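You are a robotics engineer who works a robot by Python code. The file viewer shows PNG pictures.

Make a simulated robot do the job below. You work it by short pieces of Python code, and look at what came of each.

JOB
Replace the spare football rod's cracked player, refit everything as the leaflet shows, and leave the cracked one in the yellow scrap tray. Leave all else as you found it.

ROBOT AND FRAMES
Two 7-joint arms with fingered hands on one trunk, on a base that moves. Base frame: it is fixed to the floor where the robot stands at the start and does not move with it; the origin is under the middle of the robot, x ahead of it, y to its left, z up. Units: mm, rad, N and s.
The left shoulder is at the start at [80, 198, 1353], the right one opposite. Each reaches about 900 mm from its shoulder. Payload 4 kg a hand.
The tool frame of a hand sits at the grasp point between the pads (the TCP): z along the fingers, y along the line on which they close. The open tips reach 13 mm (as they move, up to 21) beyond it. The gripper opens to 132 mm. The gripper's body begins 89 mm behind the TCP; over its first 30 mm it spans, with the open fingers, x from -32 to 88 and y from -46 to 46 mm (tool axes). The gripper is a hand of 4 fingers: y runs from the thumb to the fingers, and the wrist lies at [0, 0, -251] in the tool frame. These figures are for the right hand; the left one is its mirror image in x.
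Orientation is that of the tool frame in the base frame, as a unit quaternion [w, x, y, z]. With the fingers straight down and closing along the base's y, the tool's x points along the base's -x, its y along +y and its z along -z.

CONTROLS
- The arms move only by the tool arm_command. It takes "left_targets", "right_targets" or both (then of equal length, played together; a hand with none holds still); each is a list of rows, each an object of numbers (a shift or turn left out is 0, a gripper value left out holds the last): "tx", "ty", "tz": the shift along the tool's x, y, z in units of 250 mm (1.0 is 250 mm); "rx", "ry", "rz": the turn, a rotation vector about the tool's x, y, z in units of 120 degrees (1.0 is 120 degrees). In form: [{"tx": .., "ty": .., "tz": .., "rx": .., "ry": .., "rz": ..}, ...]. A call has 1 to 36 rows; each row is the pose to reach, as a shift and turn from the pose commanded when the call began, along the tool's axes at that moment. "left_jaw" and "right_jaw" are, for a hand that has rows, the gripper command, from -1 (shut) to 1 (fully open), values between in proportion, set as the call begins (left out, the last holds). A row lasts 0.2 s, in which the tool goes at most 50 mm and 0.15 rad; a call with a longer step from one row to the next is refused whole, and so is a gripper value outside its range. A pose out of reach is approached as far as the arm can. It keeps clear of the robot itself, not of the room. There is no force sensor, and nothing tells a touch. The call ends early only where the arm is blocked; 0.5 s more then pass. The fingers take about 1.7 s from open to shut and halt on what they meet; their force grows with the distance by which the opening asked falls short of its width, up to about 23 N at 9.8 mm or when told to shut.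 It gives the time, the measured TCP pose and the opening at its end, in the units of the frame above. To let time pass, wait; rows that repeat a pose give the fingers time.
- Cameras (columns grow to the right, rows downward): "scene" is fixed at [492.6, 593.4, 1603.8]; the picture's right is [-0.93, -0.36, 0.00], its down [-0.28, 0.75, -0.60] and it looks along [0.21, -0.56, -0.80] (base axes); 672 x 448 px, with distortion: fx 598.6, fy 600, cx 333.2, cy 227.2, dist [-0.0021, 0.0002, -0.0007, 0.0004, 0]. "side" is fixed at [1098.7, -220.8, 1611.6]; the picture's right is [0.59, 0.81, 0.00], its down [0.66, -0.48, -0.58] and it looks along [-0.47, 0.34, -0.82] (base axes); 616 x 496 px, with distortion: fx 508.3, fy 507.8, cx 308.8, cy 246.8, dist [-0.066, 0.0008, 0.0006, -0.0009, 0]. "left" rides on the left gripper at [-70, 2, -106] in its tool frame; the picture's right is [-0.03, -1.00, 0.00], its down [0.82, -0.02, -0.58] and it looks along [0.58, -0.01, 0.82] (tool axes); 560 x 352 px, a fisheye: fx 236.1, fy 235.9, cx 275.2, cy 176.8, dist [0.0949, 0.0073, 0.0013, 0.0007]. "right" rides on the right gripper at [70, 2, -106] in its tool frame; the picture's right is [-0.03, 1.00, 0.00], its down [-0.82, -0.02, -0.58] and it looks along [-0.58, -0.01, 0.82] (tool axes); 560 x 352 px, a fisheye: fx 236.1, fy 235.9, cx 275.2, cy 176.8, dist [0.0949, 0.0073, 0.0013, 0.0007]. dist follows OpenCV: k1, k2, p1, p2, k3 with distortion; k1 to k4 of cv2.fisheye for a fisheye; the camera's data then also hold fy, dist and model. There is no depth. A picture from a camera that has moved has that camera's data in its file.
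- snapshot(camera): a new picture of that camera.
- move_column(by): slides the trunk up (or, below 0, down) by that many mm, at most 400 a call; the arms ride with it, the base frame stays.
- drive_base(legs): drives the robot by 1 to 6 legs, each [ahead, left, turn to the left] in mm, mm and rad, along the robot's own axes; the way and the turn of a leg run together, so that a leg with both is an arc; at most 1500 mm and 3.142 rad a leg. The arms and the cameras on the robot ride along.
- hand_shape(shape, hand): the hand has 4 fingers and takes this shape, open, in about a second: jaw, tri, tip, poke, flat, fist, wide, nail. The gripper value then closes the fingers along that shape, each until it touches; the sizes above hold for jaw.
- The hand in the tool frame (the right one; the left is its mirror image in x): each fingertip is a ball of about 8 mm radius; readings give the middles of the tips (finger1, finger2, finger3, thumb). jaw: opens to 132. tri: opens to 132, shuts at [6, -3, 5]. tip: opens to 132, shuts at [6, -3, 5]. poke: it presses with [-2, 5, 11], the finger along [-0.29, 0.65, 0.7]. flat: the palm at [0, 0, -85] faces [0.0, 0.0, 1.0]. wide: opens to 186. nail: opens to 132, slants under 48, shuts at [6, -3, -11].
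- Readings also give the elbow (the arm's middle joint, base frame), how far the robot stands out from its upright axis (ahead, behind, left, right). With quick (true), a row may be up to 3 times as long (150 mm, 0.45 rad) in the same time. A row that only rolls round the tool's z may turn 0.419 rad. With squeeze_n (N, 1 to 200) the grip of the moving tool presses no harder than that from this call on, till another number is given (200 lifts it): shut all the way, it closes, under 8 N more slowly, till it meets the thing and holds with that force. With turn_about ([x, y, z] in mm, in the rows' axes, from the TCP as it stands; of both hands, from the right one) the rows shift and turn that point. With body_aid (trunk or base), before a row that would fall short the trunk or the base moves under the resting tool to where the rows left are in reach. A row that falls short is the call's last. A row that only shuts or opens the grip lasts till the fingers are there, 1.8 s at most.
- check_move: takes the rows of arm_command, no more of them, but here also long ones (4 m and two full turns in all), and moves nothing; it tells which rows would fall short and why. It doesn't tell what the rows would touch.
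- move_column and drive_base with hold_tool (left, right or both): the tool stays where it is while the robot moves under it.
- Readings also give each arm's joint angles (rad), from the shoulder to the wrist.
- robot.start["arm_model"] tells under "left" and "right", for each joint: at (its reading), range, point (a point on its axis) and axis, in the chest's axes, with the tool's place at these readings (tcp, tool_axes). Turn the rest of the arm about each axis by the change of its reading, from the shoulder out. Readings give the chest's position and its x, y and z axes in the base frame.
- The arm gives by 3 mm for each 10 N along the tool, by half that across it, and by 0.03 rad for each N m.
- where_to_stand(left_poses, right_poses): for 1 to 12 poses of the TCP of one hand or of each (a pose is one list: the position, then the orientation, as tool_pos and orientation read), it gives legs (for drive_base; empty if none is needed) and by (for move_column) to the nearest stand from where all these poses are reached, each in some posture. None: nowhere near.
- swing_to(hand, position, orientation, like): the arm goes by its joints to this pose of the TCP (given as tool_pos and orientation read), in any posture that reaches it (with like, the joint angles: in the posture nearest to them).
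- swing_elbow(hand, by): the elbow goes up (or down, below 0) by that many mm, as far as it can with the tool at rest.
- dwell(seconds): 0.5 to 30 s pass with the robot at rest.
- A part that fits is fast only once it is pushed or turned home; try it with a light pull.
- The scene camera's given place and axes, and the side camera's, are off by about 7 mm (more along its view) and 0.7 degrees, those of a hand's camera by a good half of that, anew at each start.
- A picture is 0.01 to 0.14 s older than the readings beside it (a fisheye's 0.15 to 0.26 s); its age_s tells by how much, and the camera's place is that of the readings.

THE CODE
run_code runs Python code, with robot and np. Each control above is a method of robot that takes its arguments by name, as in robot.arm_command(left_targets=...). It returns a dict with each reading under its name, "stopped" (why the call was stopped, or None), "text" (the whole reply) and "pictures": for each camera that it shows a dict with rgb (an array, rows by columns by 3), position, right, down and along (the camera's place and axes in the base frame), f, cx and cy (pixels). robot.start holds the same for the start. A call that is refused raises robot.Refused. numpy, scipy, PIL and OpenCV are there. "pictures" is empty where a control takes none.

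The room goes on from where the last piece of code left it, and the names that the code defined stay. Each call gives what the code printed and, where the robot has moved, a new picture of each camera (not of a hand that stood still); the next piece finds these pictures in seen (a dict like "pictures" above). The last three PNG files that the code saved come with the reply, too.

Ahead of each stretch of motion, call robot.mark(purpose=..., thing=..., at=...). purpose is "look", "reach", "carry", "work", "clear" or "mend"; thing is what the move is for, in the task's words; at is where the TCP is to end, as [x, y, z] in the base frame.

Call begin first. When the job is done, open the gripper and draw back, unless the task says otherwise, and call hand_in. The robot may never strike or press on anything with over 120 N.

Request:
begin()

```text
The code runs in /workdir/runs/start0.
t: 0.0
left_tool_pos: [361.2, 143.7, 944.1]
left_orientation: [0.0, 0.0, 1.0, 0.0]
left_width: 131.9
left_shape: jaw
left_fingertips: [[-17.8, 74.4, 4.8], [17.5, 74.0, 5.6], [17.5, -74.5, 4.9], [-18.3, -73.6, 4.6]]
left_joint angles: [-0.19, -0.789, 1.281, 1.499, 2.042, 2.642, -2.478]
left_elbow: [73.6, 197.9, 1104.9]
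right_tool_pos: [355.4, -153.3, 1008.5]
right_orientation: [0.0, 0.001, 1.0, 0.0]
right_width: 131.9
right_shape: jaw
right_fingertips: [[17.7, 73.6, 5.2], [-18.1, 74.4, 4.2], [-18.1, -73.8, 5.3], [17.7, -74.3, 5.3]]
right_joint angles: [-0.161, -0.976, 1.646, 1.389, 1.847, 2.861, 0.436]
right_elbow: [71.4, -199.0, 1149.5]
trunk travel left (down, up): [-762.0, 78.0]
robot x, y, heading: [-0.7, -1.0, 0.001]
stands out: [456.0, 275.0, 283.0, 280.0]
chest position: [2.3, 0.9, 1352.3]
chest axes: [[1.0, 0.0, -0.0008], [0.0, 1.0, 0.0], [0.0008, 0.0, 1.0]]
at 0 s; pictures: scene, right, left, side
```

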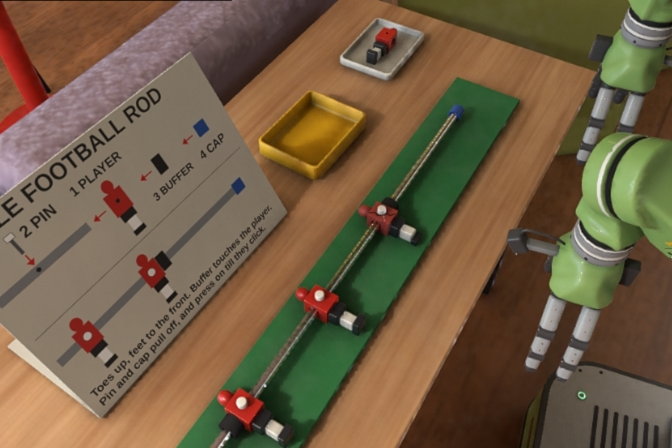

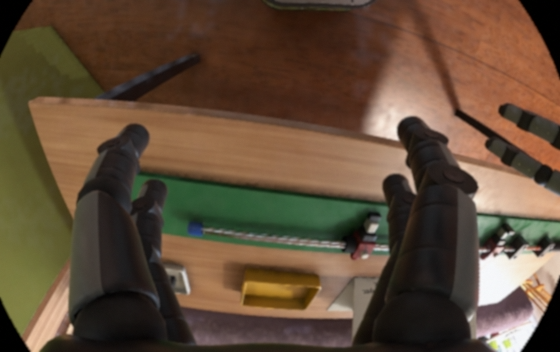

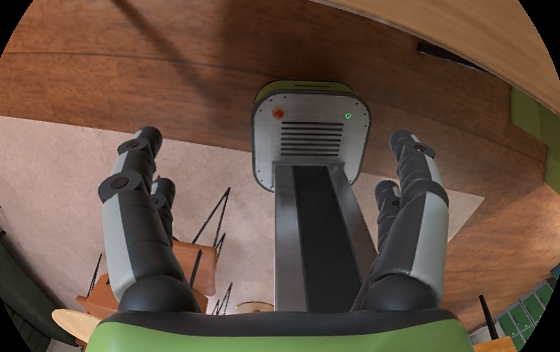

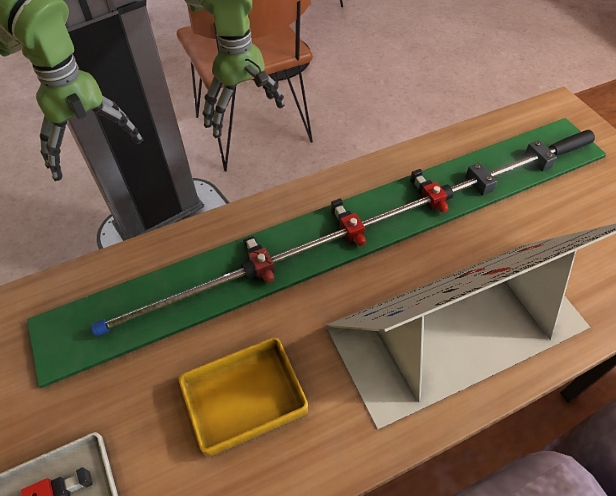

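```python
import numpy as np, cv2
from PIL import Image
print(robot.start.keys())
P=robot.start['pictures']
for k,v in P.items():
    print(k,{a:(b if a!='rgb' else b.shape) for a,b in v.items()})
def crop(img,x0,y0,x1,y1,s,name):
    im=Image.fromarray(img[y0:y1,x0:x1]).resize((int((x1-x0)*s),int((y1-y0)*s)),Image.BICUBIC); im.save(name)
crop(P['scene']['rgb'],0,0,336,448,3,'a.png')
crop(P['scene']['rgb'],180,80,540,448,3,'b.png')
crop(P['side']['rgb'],200,100,616,320,3,'c.png')
print(robot.start['arm_model'])
```

```text
dict_keys(['stopped', 'text', 't', 'left_tool_pos', 'left_orientation', 'left_width', 'left_shape', 'left_fingertips', 'left_joint angles', 'left_elbow', 'right_tool_pos', 'right_orientation', 'right_width', 'right_shape', 'right_fingertips', 'right_joint angles', 'right_elbow', 'trunk travel left (down, up)', 'robot x, y, heading', 'stands out', 'chest position', 'chest axes', 'pictures', 'arm_model'])
scene {'position': array([ 492.6,  593.4, 1603.8]), 'right': array([-0.9348, -0.3552,  0.    ]), 'down': array([-0.2837,  0.7468, -0.6015]), 'along': array([ 0.2136, -0.5623, -0.7988]), 'f': 598.6, 'cx': 333.2, 'cy': 227.2, 'fy': 600.0, 'dist': array([-0.0021,  0.0002, -0.0007,  0.0004,  0.    ]), 'model': 'radial', 'age_s': 0.118, 'rgb': (448, 672, 3)}
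right {'position': array([ 286.7, -152.5, 1117.7]), 'right': array([ 2.530e-02,  9.997e-01, -4.000e-04]), 'down': array([ 0.8164, -0.0204,  0.5772]), 'along': array([ 0.577 , -0.015 , -0.8166]), 'f': 236.1, 'cx': 275.2, 'cy': 176.8, 'fy': 235.9, 'dist': array([0.0949, 0.0073, 0.0013, 0.0007]), 'model': 'fisheye', 'age_s': 0.203, 'rgb': (352, 560, 3)}
left {'position': array([ 431.6,  145.3, 1048.3]), 'right': array([ 0.0267, -0.9997,  0.0012]), 'down': array([-0.8167, -0.0211,  0.5766]), 'along': array([-0.5764, -0.0163, -0.817 ]), 'f': 236.1, 'cx': 275.2, 'cy': 176.8, 'fy': 235.9, 'dist': array([0.0949, 0.0073, 0.0013, 0.0007]), 'model': 'fisheye', 'age_s': 0.221, 'rgb': (352, 560, 3)}
side {'position': array([1098.7, -220.8, 1611.6]), 'right': array([0.588 , 0.8089, 0.    ]), 'down': array([ 0.6603, -0.4799, -0.5777]), 'along': array([-0.4673,  0.3396, -0.8163]), 'f': 508.3, 'cx': 308.8, 'cy': 246.8, 'fy': 507.8, 'dist': array([-0.066 ,  0.0008,  0.0006, -0.0009,  0.    ]), 'model': 'radial', 'age_s': 0.108, 'rgb': (496, 616, 3)}
{'left': {'at': [-0.19042, -0.78924, 1.28125, 1.49959, 2.04291, 2.64173, -2.47924], 'range': [[-1.8675, 1.8675], [-1.15192, 2.16421], [-0.45379, 1.65806], [0.03491, 2.56563], [-2.86234, 2.86234], [-2.86234, 2.86234], [-3.00197, 3.00197]], 'point': [[78.8, 197.6, 100.2], [78.9, 197.6, 0.2], [-38.1, 220.1, -118.2], [71.1, 199.1, -249.1], [173.1, 179.5, -242.0], [359.0, 143.6, -157.1], [359.1, 143.6, -227.1]], 'axis': [[-0.0008, 0.0, 1.0], [-0.1892, -0.9819, -0.0001], [-0.1892, -0.9819, -0.0001], [-0.1892, -0.9819, -0.0001], [-0.8959, 0.1727, -0.4093], [-0.6836, 0.5327, 0.499], [-0.0014, 0.0004, 1.0]], 'slides': [False, False, False, False, False, False, False], 'tcp': [359.3, 143.5, -408.5], 'tool_axes': [[-1.0, -0.0001, -0.0014], [-0.0001, 1.0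, -0.0004], [0.0014, -0.0004, -1.0]]}, 'right': {'at': [-0.15987, -0.97546, 1.64602, 1.38981, 1.84691, 2.86007, 0.43616], 'range': [[-1.8675, 1.8675], [-1.15192, 2.16421], [-0.45379, 1.65806], [0.03491, 2.56563], [-2.86234, 2.86234], [-2.86234, 2.86234], [-3.00197, 3.00197]], 'point': [[78.8, -197.5, 100.3], [78.9, -197.5, 0.2], [-58.3, -219.6, -94.1], [72.7, -198.5, -203.2], [174.5, -182.1, -189.0], [355.1, -152.9, -91.2], [355.2, -152.9, -161.2]], 'axis': [[0.0008, 0.0, -1.0], [0.1593, -0.9872, 0.0002], [0.1593, -0.9872, 0.0002], [0.1593, -0.9872, 0.0002], [0.8709, 0.1406, 0.471], [0.7854, 0.3658, -0.4994], [0.0009, 0.0, -1.0]], 'slides': [False, False, False, False, False, False, False], 'tcp': [355.4, -152.9, -342.6], 'tool_axes': [[-1.0, 0.0, -0.0009], [0.0, 1.0, 0.0], [0.0009, 0.0, -1.0]]}}
at 0 s; pictures: a.png, b.png, c.png
```

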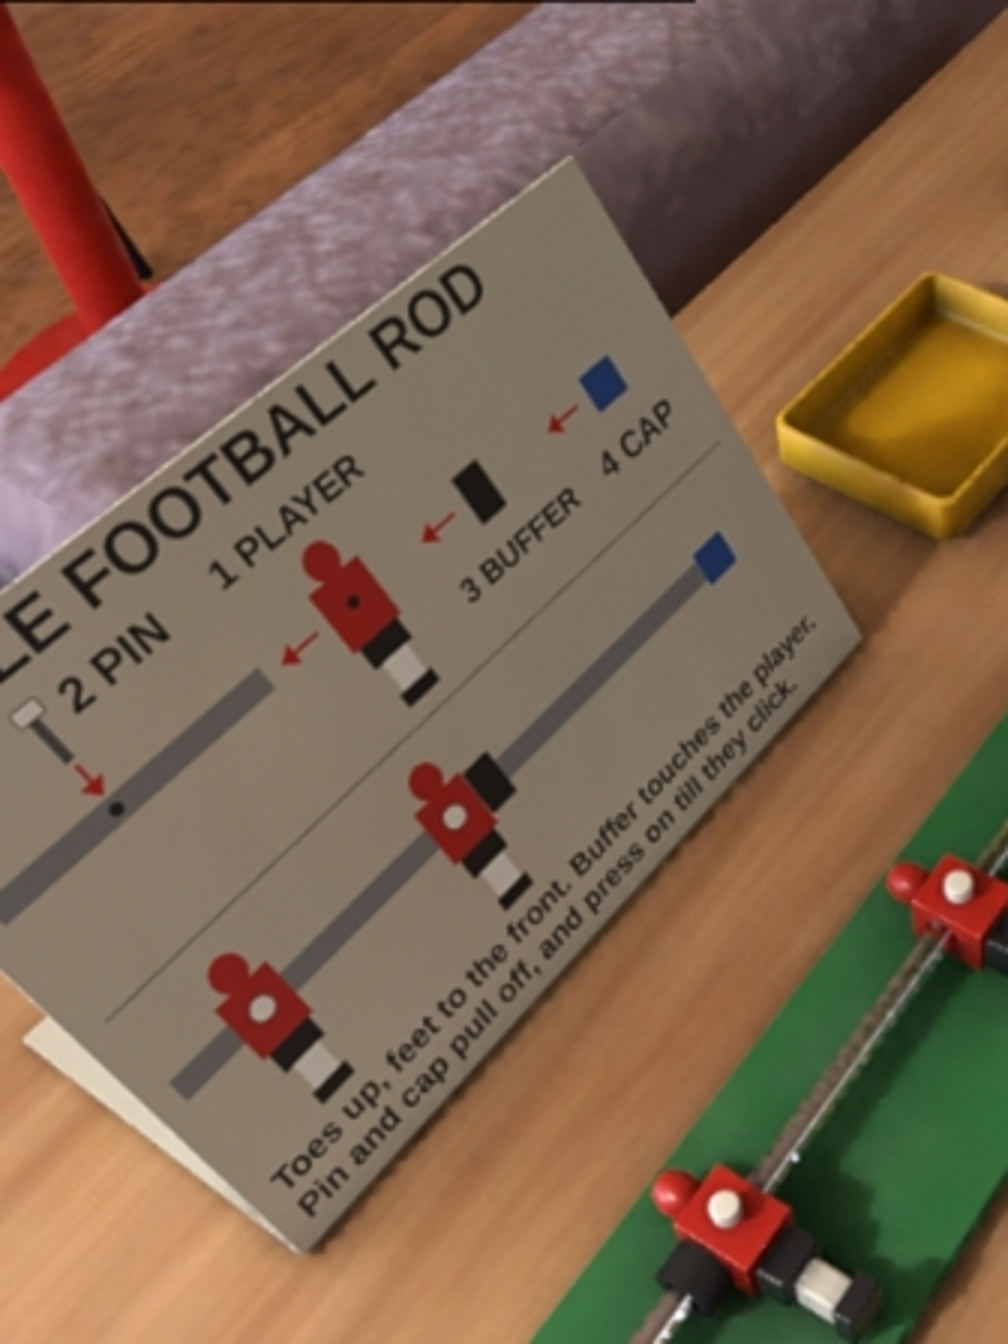

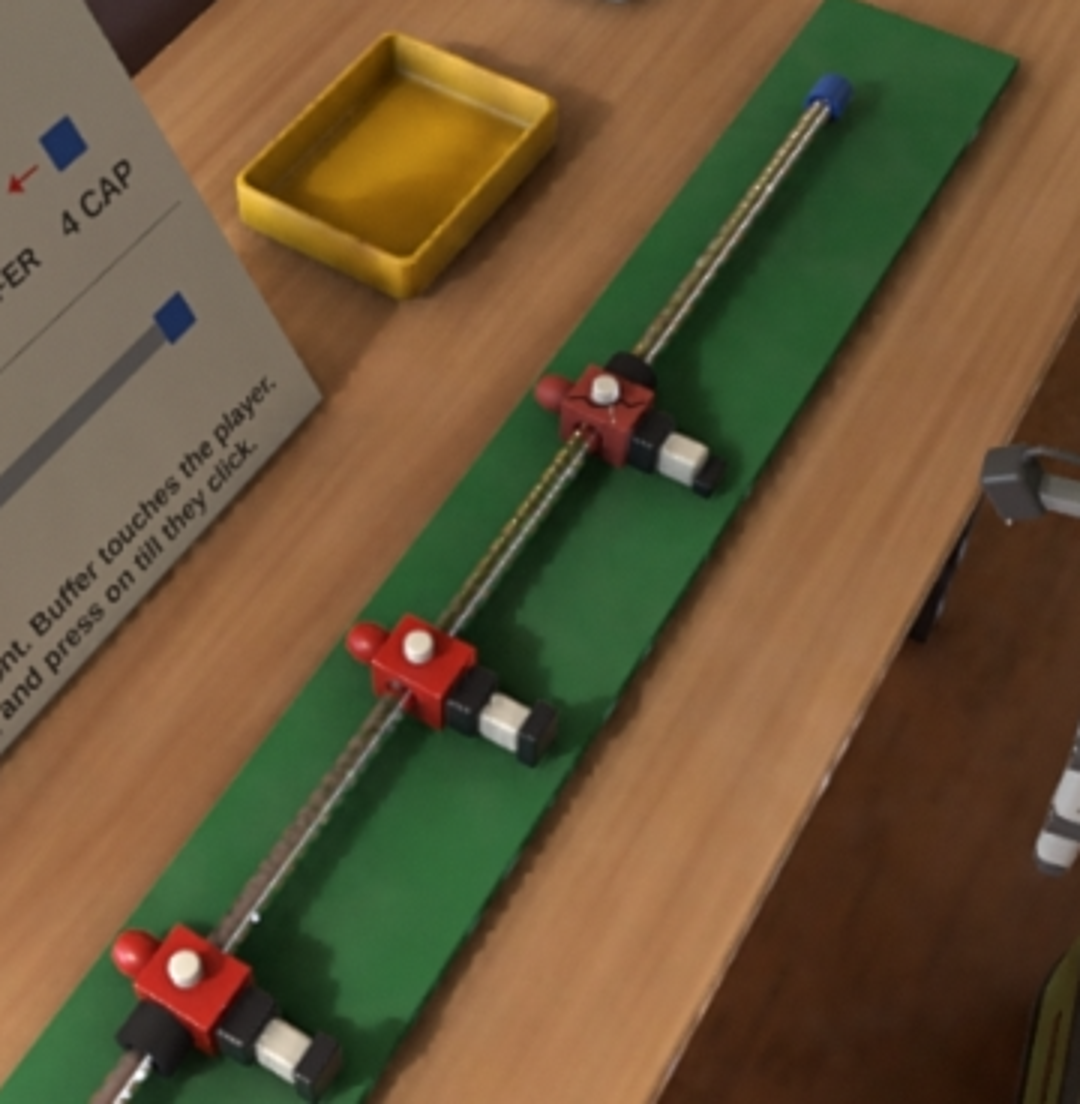

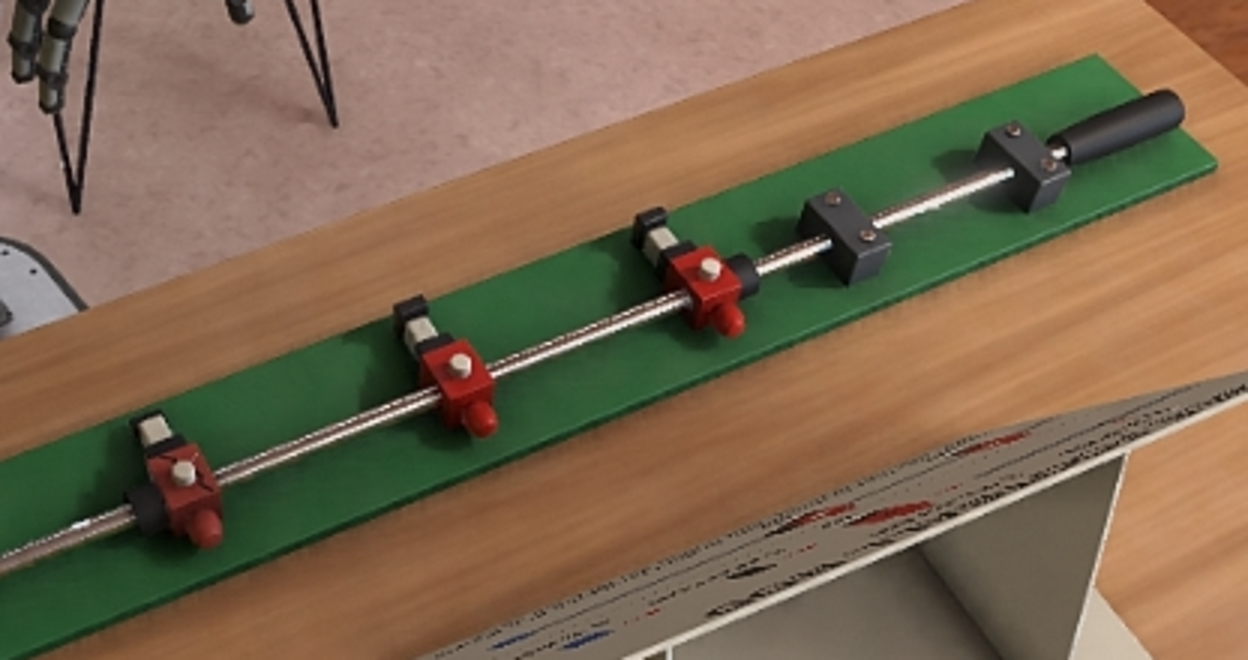

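```python
from scipy.spatial.transform import Rotation as Rot
def K(c): return np.array([[c['f'],0,c['cx']],[0,c.get('fy',c['f']),c['cy']],[0,0,1.]])
def Rm(c):
    R=np.array([c['right'],c['down'],c['along']],float)
    u,s,vt=np.linalg.svd(R); return u@vt
def ray(c,u,v):
    p=np.array([[[u,v]]],float)
    if c['model']=='fisheye': n=cv2.fisheye.undistortPoints(p,K(c),np.array(c['dist'],float))[0,0]
    else: n=cv2.undistortPoints(p,K(c),np.array(c['dist'],float))[0,0]
    d=Rm(c).T@np.array([n[0],n[1],1.]); return np.array(c['position'],float),d/np.linalg.norm(d)
def proj(c,X):
    X=np.atleast_2d(np.array(X,float)); Xc=(X-c['position'])@Rm(c).T
    if c['model']=='fisheye':
        r=np.hypot(Xc[:,0],Xc[:,1]); th=np.arctan2(r,Xc[:,2]); k=c['dist']
        td=th*(1+k[0]*th**2+k[1]*th**4+k[2]*th**6+k[3]*th**8)
        return np.stack([c['f']*td*Xc[:,0]/np.maximum(r,1e-9)+c['cx'],c['fy']*td*Xc[:,1]/np.maximum(r,1e-9)+c['cy']],1)
    return cv2.projectPoints(Xc,np.zeros(3),np.zeros(3),K(c),np.array(c['dist'],float))[0][:,0]
def tri(obs):
    A=np.zeros((3,3));b=np.zeros(3);rs=[]
    for c,u,v in obs:
        o,d=ray(c,u,v);M=np.eye(3)-np.outer(d,d);A+=M;b+=M@o;rs.append((o,M))
    X=np.linalg.solve(A,b); return X,[round(float(np.linalg.norm(M@(X-o))),1) for o,M in rs]
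def onz(c,u,v,z):
    o,d=ray(c,u,v); return o+d*(z-o[2])/d[2]
from PIL import ImageDraw
def zoom(c,u,v,w,h,s,name=None,pts=None,step=10):
    img=c['rgb'] if isinstance(c,dict) else c
    x0=int(u-w/2);y0=int(v-h/2)
    im=Image.fromarray(img).crop((x0,y0,x0+w,y0+h)).resize((int(w*s),int(h*s)),Image.BICUBIC)
    d=ImageDraw.Draw(im)
    for x in range((x0//step+1)*step,x0+w,step):
        X=(x-x0+.5)*s; d.line([(X,0),(X,8)],fill=(255,255,0)); d.text((X+2,8),str(x),fill=(255,255,0))
    for y in range((y0//step+1)*step,y0+h,step):
        Y=(y-y0+.5)*s; d.line([(0,Y),(8,Y)],fill=(255,255,0)); d.text((10,Y-5),str(y),fill=(255,255,0))
    if pts is not None:
        for p in pts:
            X=(p[0]-x0+.5)*s;Y=(p[1]-y0+.5)*s
            d.line([(X-4,Y),(X+4,Y)],fill=(0,255,255));d.line([(X,Y-4),(X,Y+4)],fill=(0,255,255))
    if name: im.save(name)
    return im
def mont(ims,name,cols=None):
    cols=cols or len(ims); w=max(i.width for i in ims);h=max(i.height for i in ims)
    rows=(len(ims)+cols-1)//cols
    M=Image.new('RGB',(w*cols,h*rows))
    for k,i in enumerate(ims): M.paste(i,((k%cols)*w,(k//cols)*h))
    M.save(name)
S=P['scene'];D=P['side']
mont([zoom(S,388,222,70,70,9),zoom(D,260,260,70,70,9),zoom(S,457,112,70,70,9),zoom(D,100,328,70,70,9)],'a.png',2)
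mont([zoom(S,382,48,90,70,9),zoom(D,60,465,120,70,7),zoom(S,330,305,80,70,9),zoom(D,350,222,70,70,9)],'b.png',2)
zoom(P['right'],280,250,300,160,4,'c.png')
```

```text
at 0 s; pictures: a.png, b.png, c.png
```

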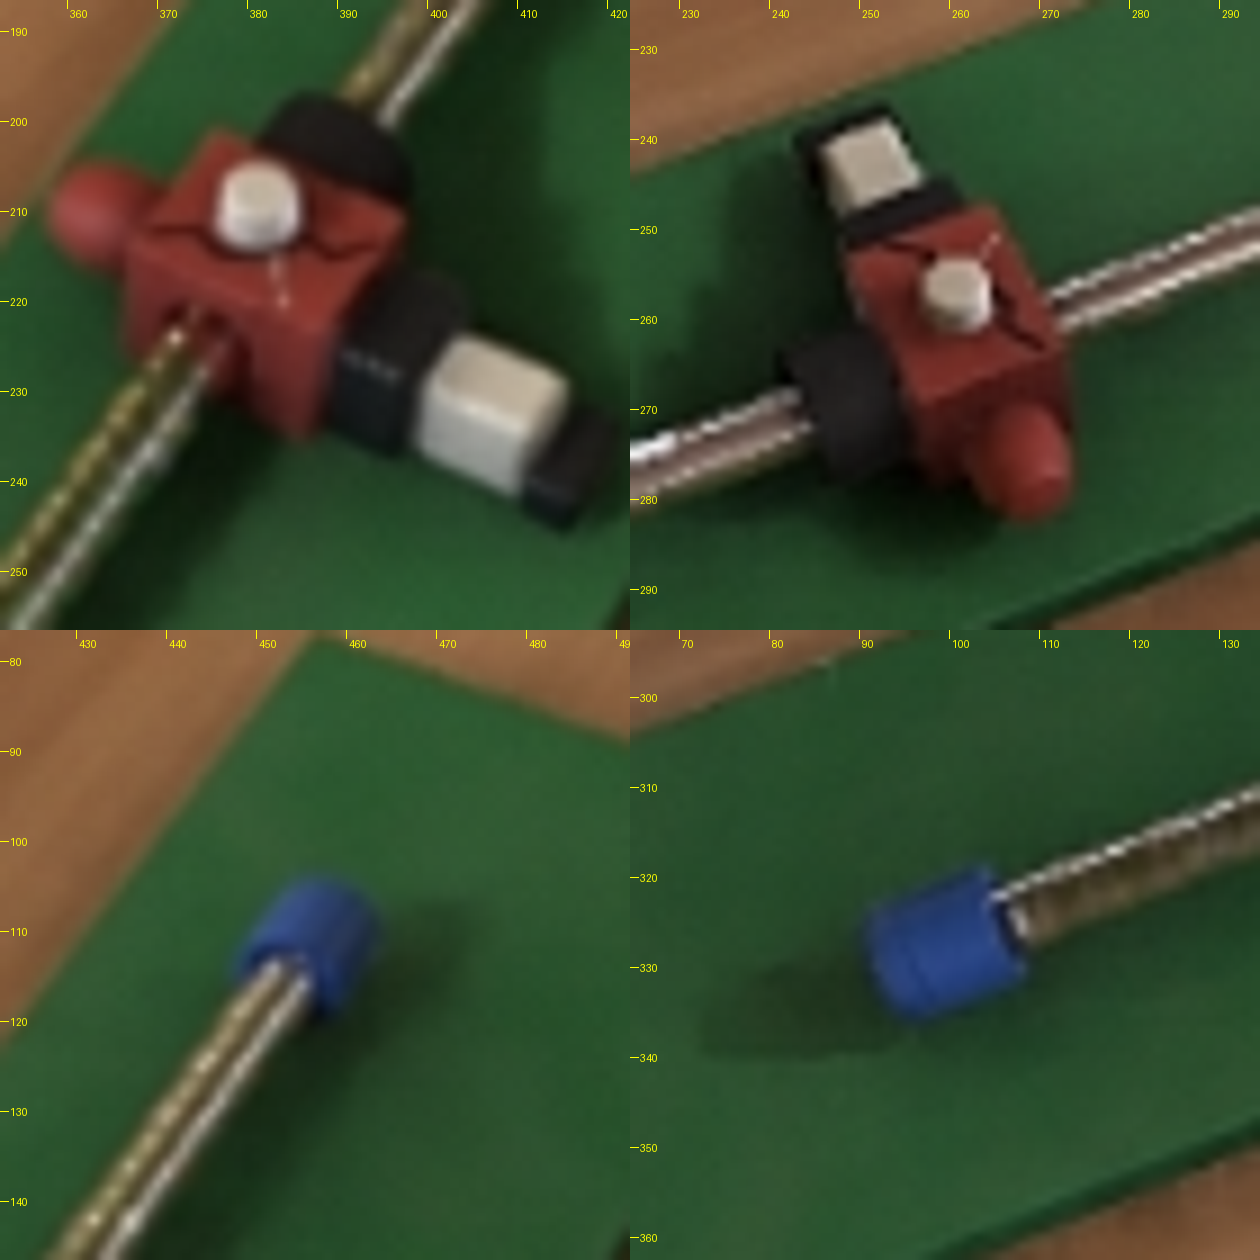

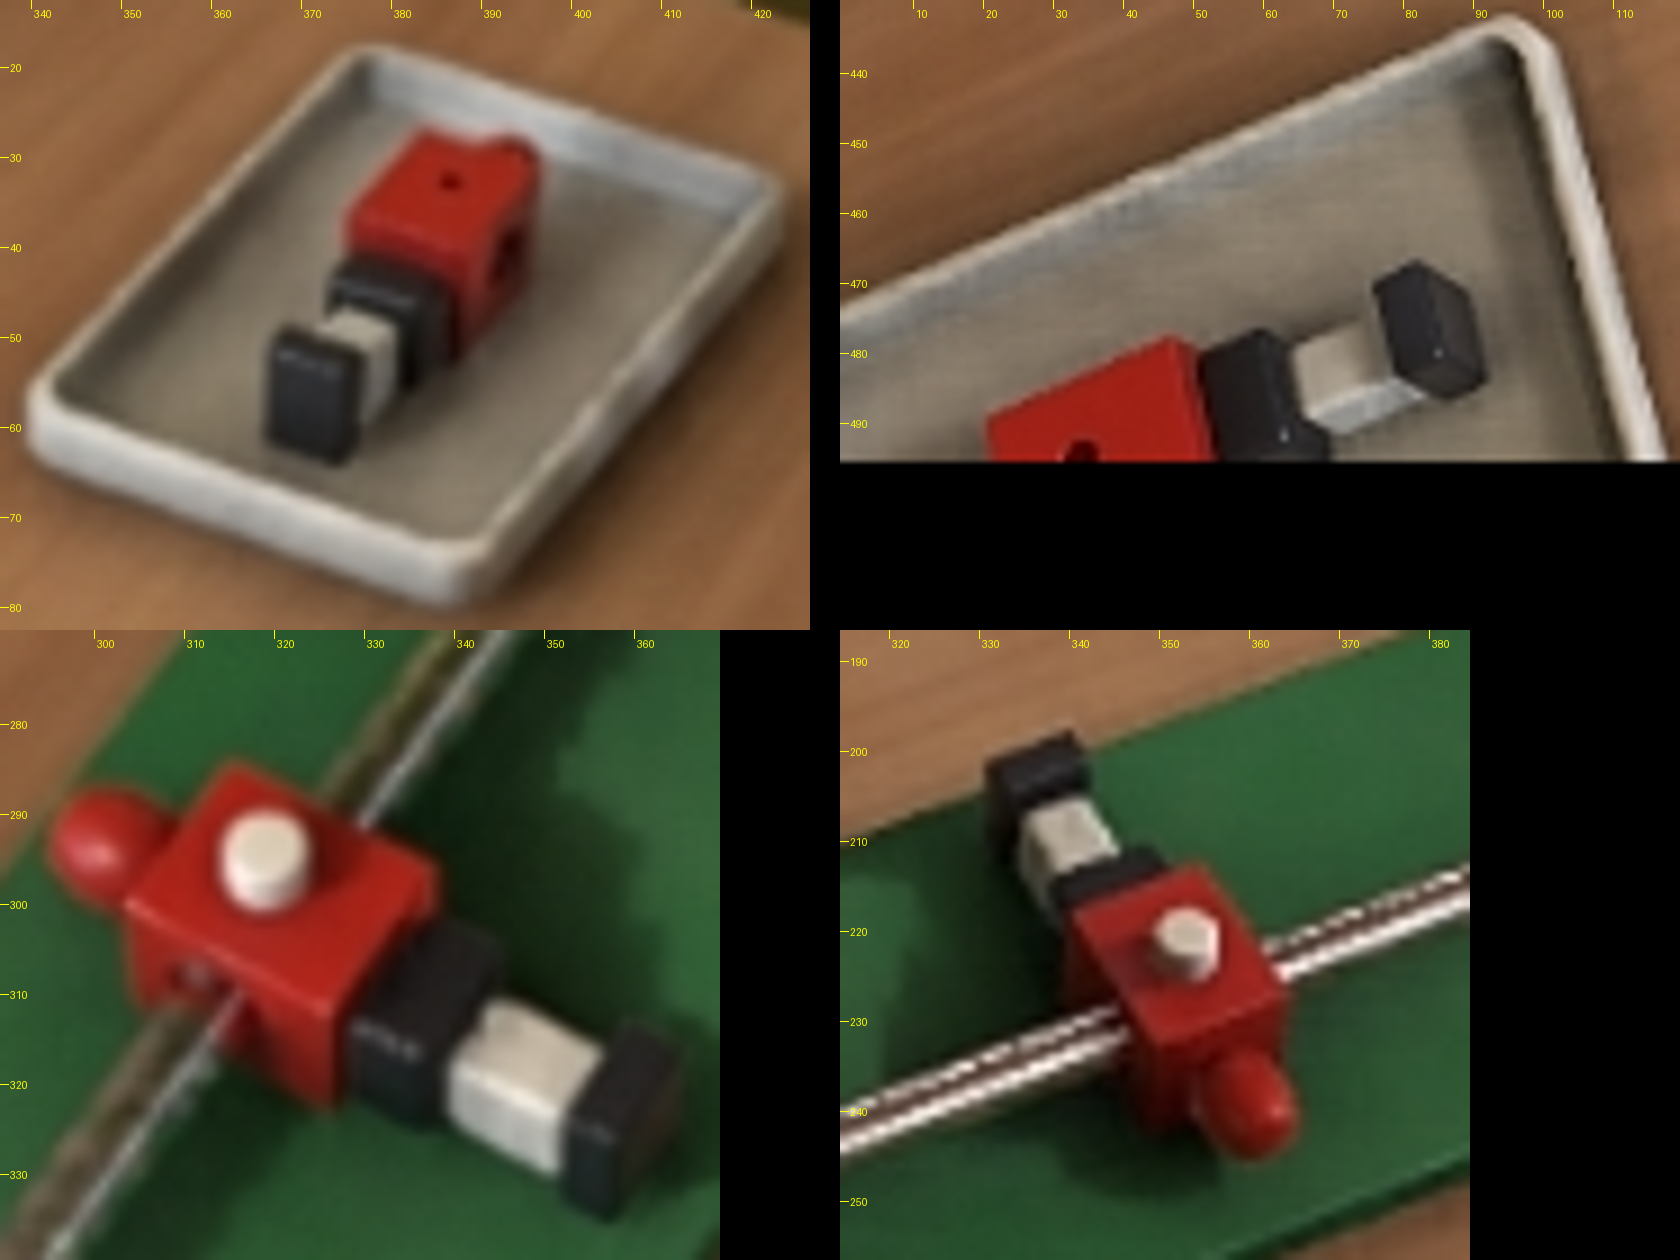

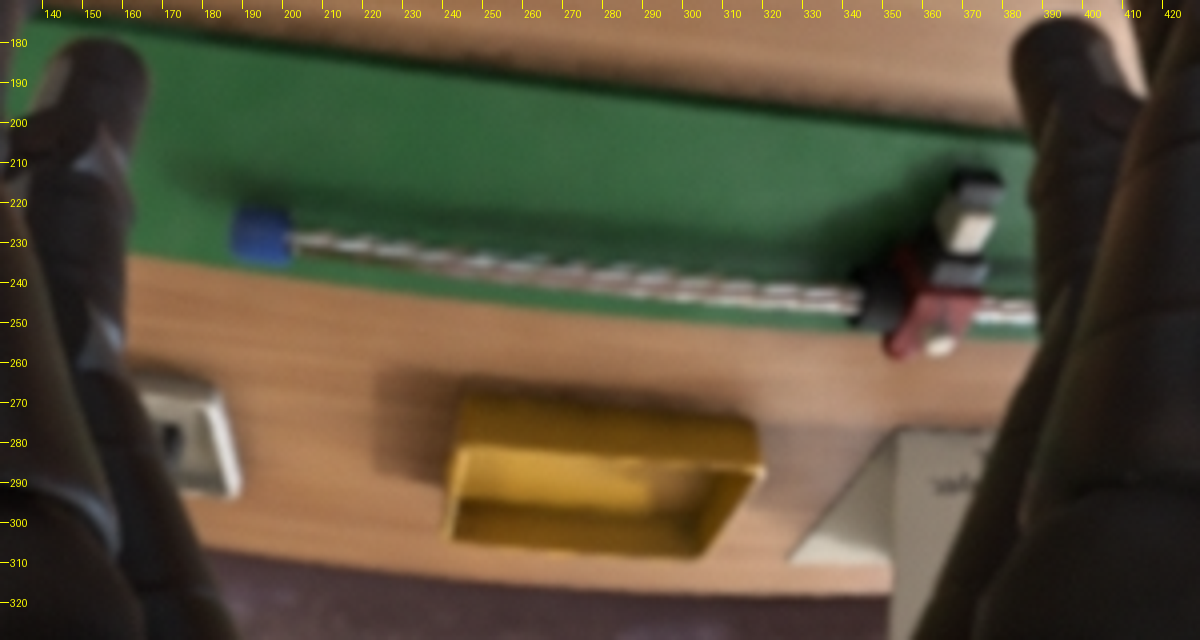

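```python
R0=P['right']
print('pin1',tri([(S,381.2,208),(D,261,256.3)]), tri([(S,381.2,208),(D,261,256.3),(R0,364.3,256)]))
print('pin2',tri([(S,319,293.5),(D,353.2,220.3)]))
print('cap',tri([(S,456,111.5),(D,99.5,327.3)]),tri([(S,456,111.5),(D,99.5,327.3),(R0,195,228.3)]))
print('head1',tri([(S,363,210),(D,268.3,277)]))
print('head2',tri([(S,301,294),(D,360,240)]))
print('newhole',tri([(S,386.6,32.6),(D,34,494.5)]))
mont([zoom(S,488,95,90,70,8),zoom(D,40,350,90,90,8),zoom(S,312,135,120,100,6),zoom(D,243,395,140,130,5)],'a.png',2)
mont([zoom(S,255,415,90,70,8),zoom(D,432,190,70,70,8),zoom(S,550,365,70,70,8),zoom(S,600,150,70,70,8),zoom(D,90,150,120,90,6),zoom(D,240,105,100,90,6)],'b.png',3)
```

```text
pin1 (array([634.41406528,   9.34824719, 861.42860301]), [1.6, 1.6]) (array([638.40982086,   6.4321151 , 866.81983969]), [7.2, 2.2, 7.7])
pin2 (array([668.85330401, 192.02384534, 864.42870907]), [2.0, 2.0])
cap (array([ 579.27207488, -284.68127081,  833.66722307]), [0.4, 0.4]) (array([ 581.91638469, -289.24045377,  840.38261323]), [8.3, 5.6, 12.6])
head1 (array([665.21101344,   3.5521692 , 836.38423467]), [0.8, 0.8])
head2 (array([698.961383  , 187.50870263, 838.33164817]), [1.2, 1.2])
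newhole (array([ 775.05610809, -469.77364968,  836.07869207]), [0.2, 0.2])
at 0 s; pictures: a.png
```

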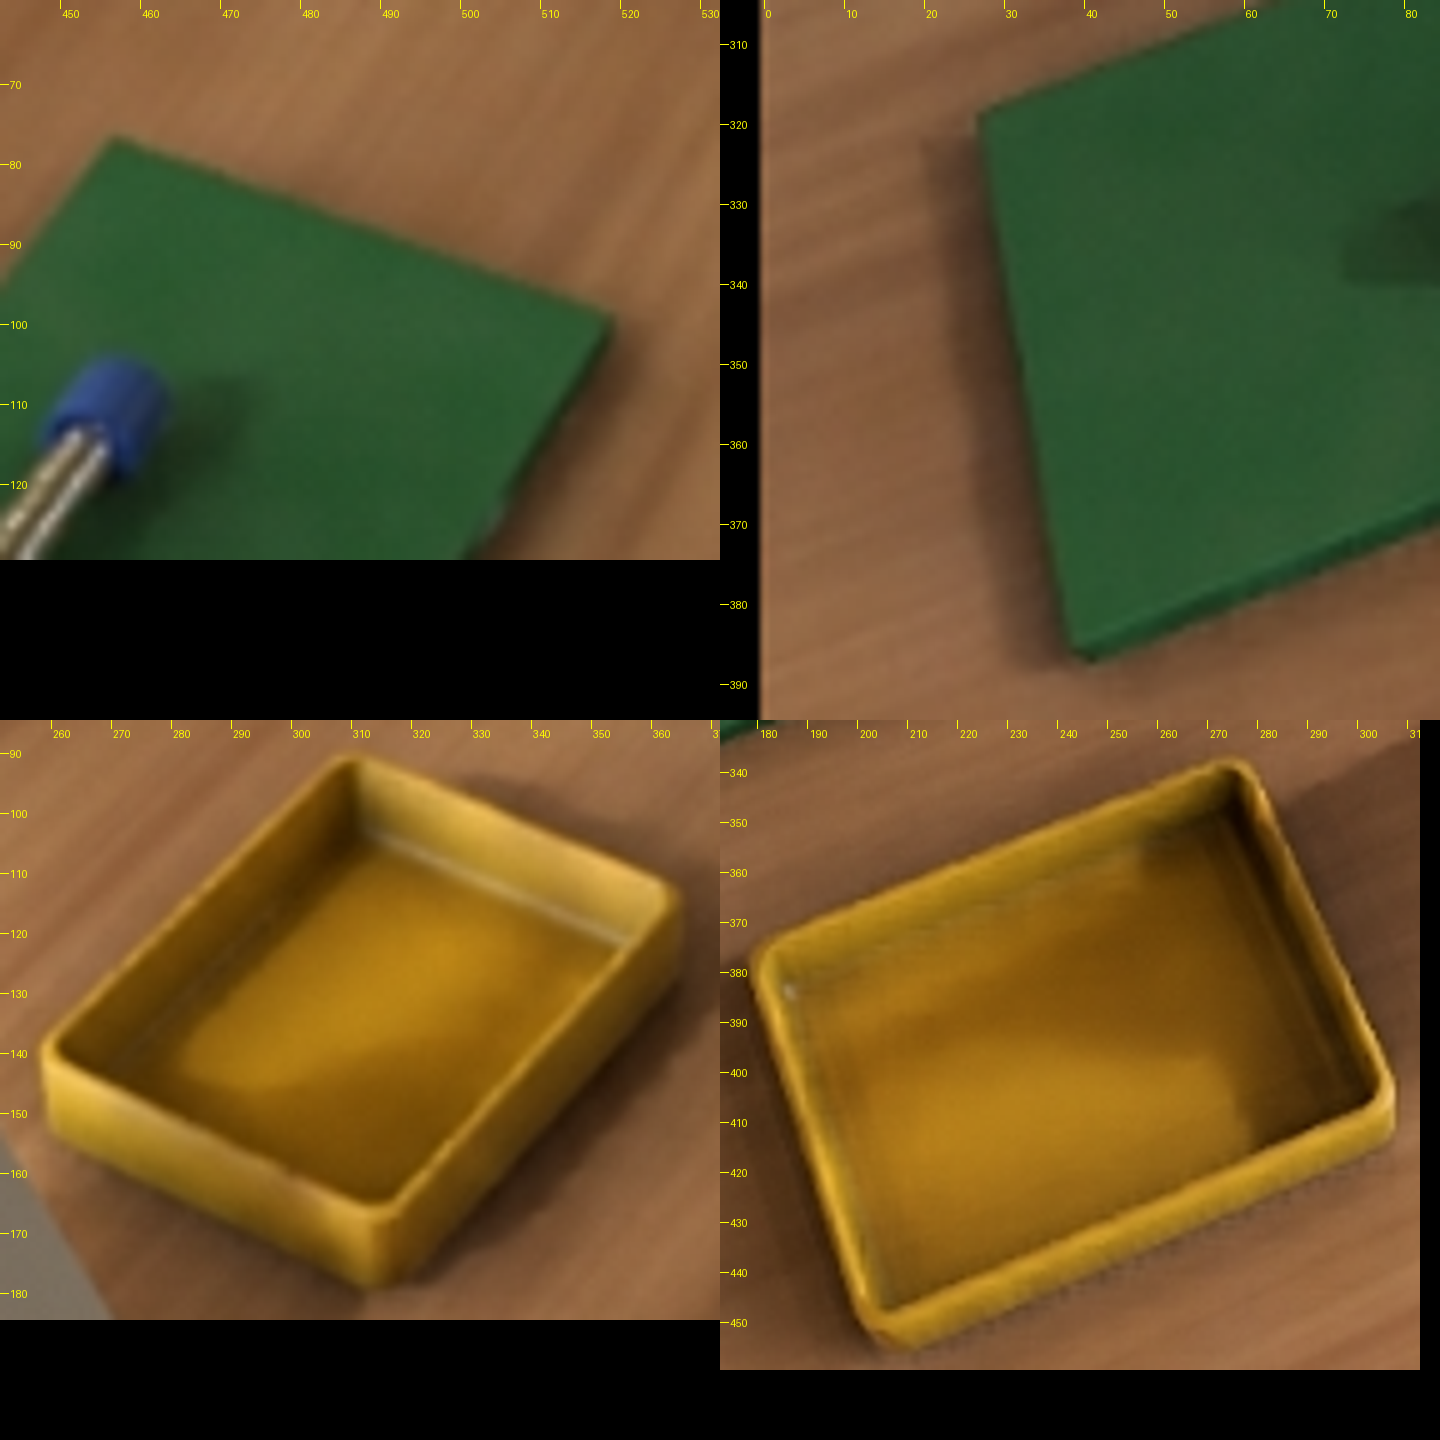

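View /workdir/runs/start0/b.png

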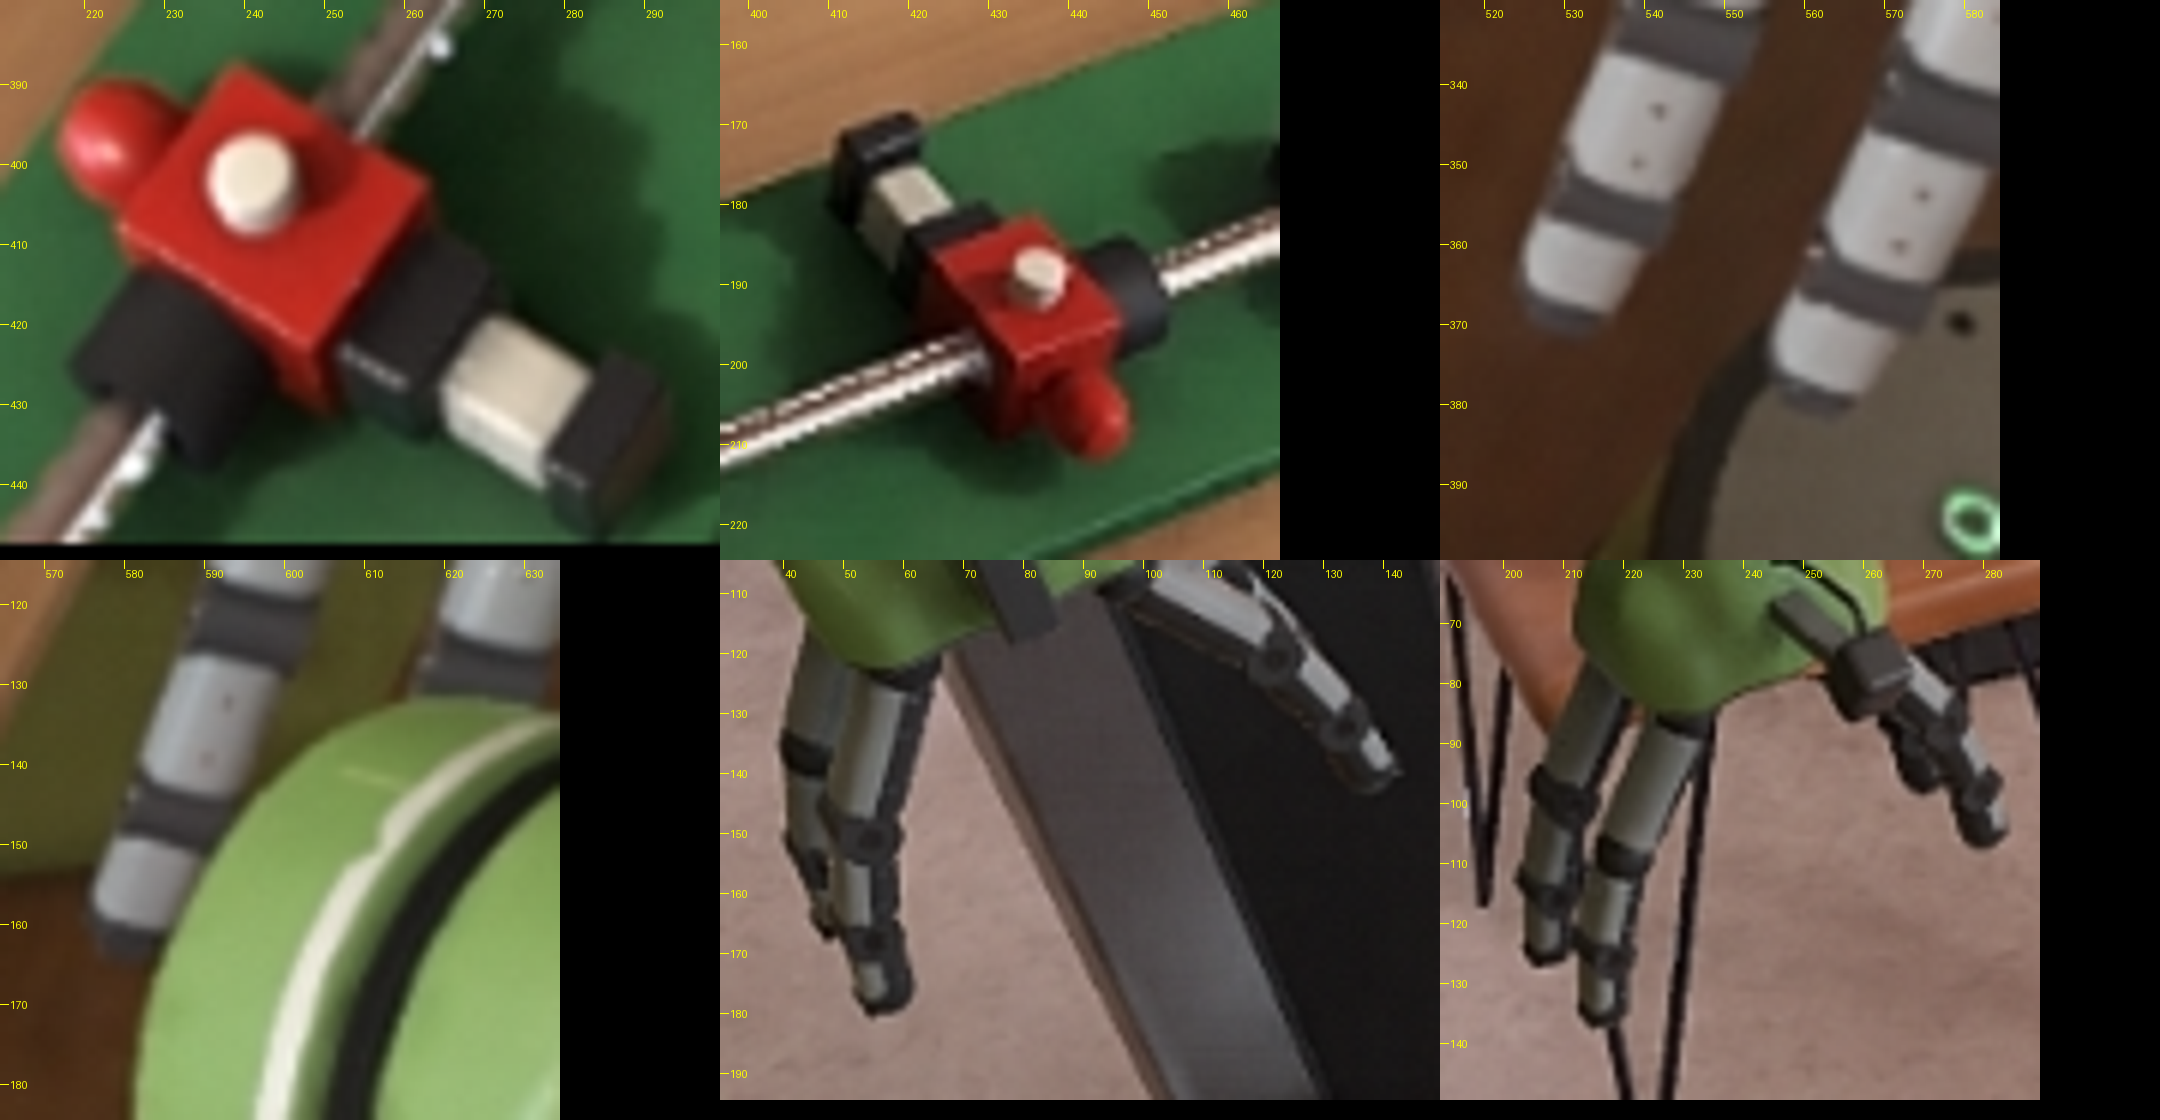

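```python
def q2R(q): return Rot.from_quat([q[1],q[2],q[3],q[0]]).as_matrix()
def R2q(R):
    q=Rot.from_matrix(R).as_quat(); return [q[3],q[0],q[1],q[2]]
def tips(r,h):
    return np.array(r[h+'_tool_pos'])+np.array(r[h+'_fingertips'])@q2R(r[h+'_orientation']).T
st=robot.start
TL=tips(st,'left');TR=tips(st,'right')
for n,c in P.items():
    print(n,'L',proj(c,TL).round(1).tolist(),'R',proj(c,TR).round(1).tolist())
al=np.vstack([TL,TR])
mont([zoom(S,545,365,60,60,8,pts=proj(S,al)),zoom(S,590,150,60,60,8,pts=proj(S,al)),zoom(D,55,165,60,60,8,pts=proj(D,al)),zoom(D,135,130,60,60,8,pts=proj(D,al)),zoom(D,212,120,60,60,8,pts=proj(D,al)),zoom(D,272,95,60,60,8,pts=proj(D,al))],'a.png',3)
zoom(R0,280,176,560,352,2.5,'b.png',pts=proj(R0,al),step=20)
```

```text
scene L [[532.9, 353.9], [562.7, 363.7], [578.5, 265.3], [551.2, 257.8]] R [[611.6, 156.2], [585.2, 149.4], [596.7, 84.5], [621.0, 89.8]]
right L [[565.2, 149.5], [577.4, 124.4], [503.5, 114.4], [491.2, 146.4]] R [[406.9, 131.1], [393.9, 183.1], [163.4, 186.3], [145.9, 136.4]]
left L [[139.5, 137.7], [156.0, 187.9], [391.2, 193.3], [408.3, 143.2]] R [[586.6, 254.3], [621.8, 218.3], [668.0, 208.0], [643.7, 235.2]]
side L [[275.5, 101.6], [265.9, 93.2], [203.1, 121.1], [212.4, 130.7]] R [[122.9, 125.0], [131.3, 135.3], [50.3, 172.5], [43.2, 160.3]]
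at 0 s; pictures: a.png, b.png
```

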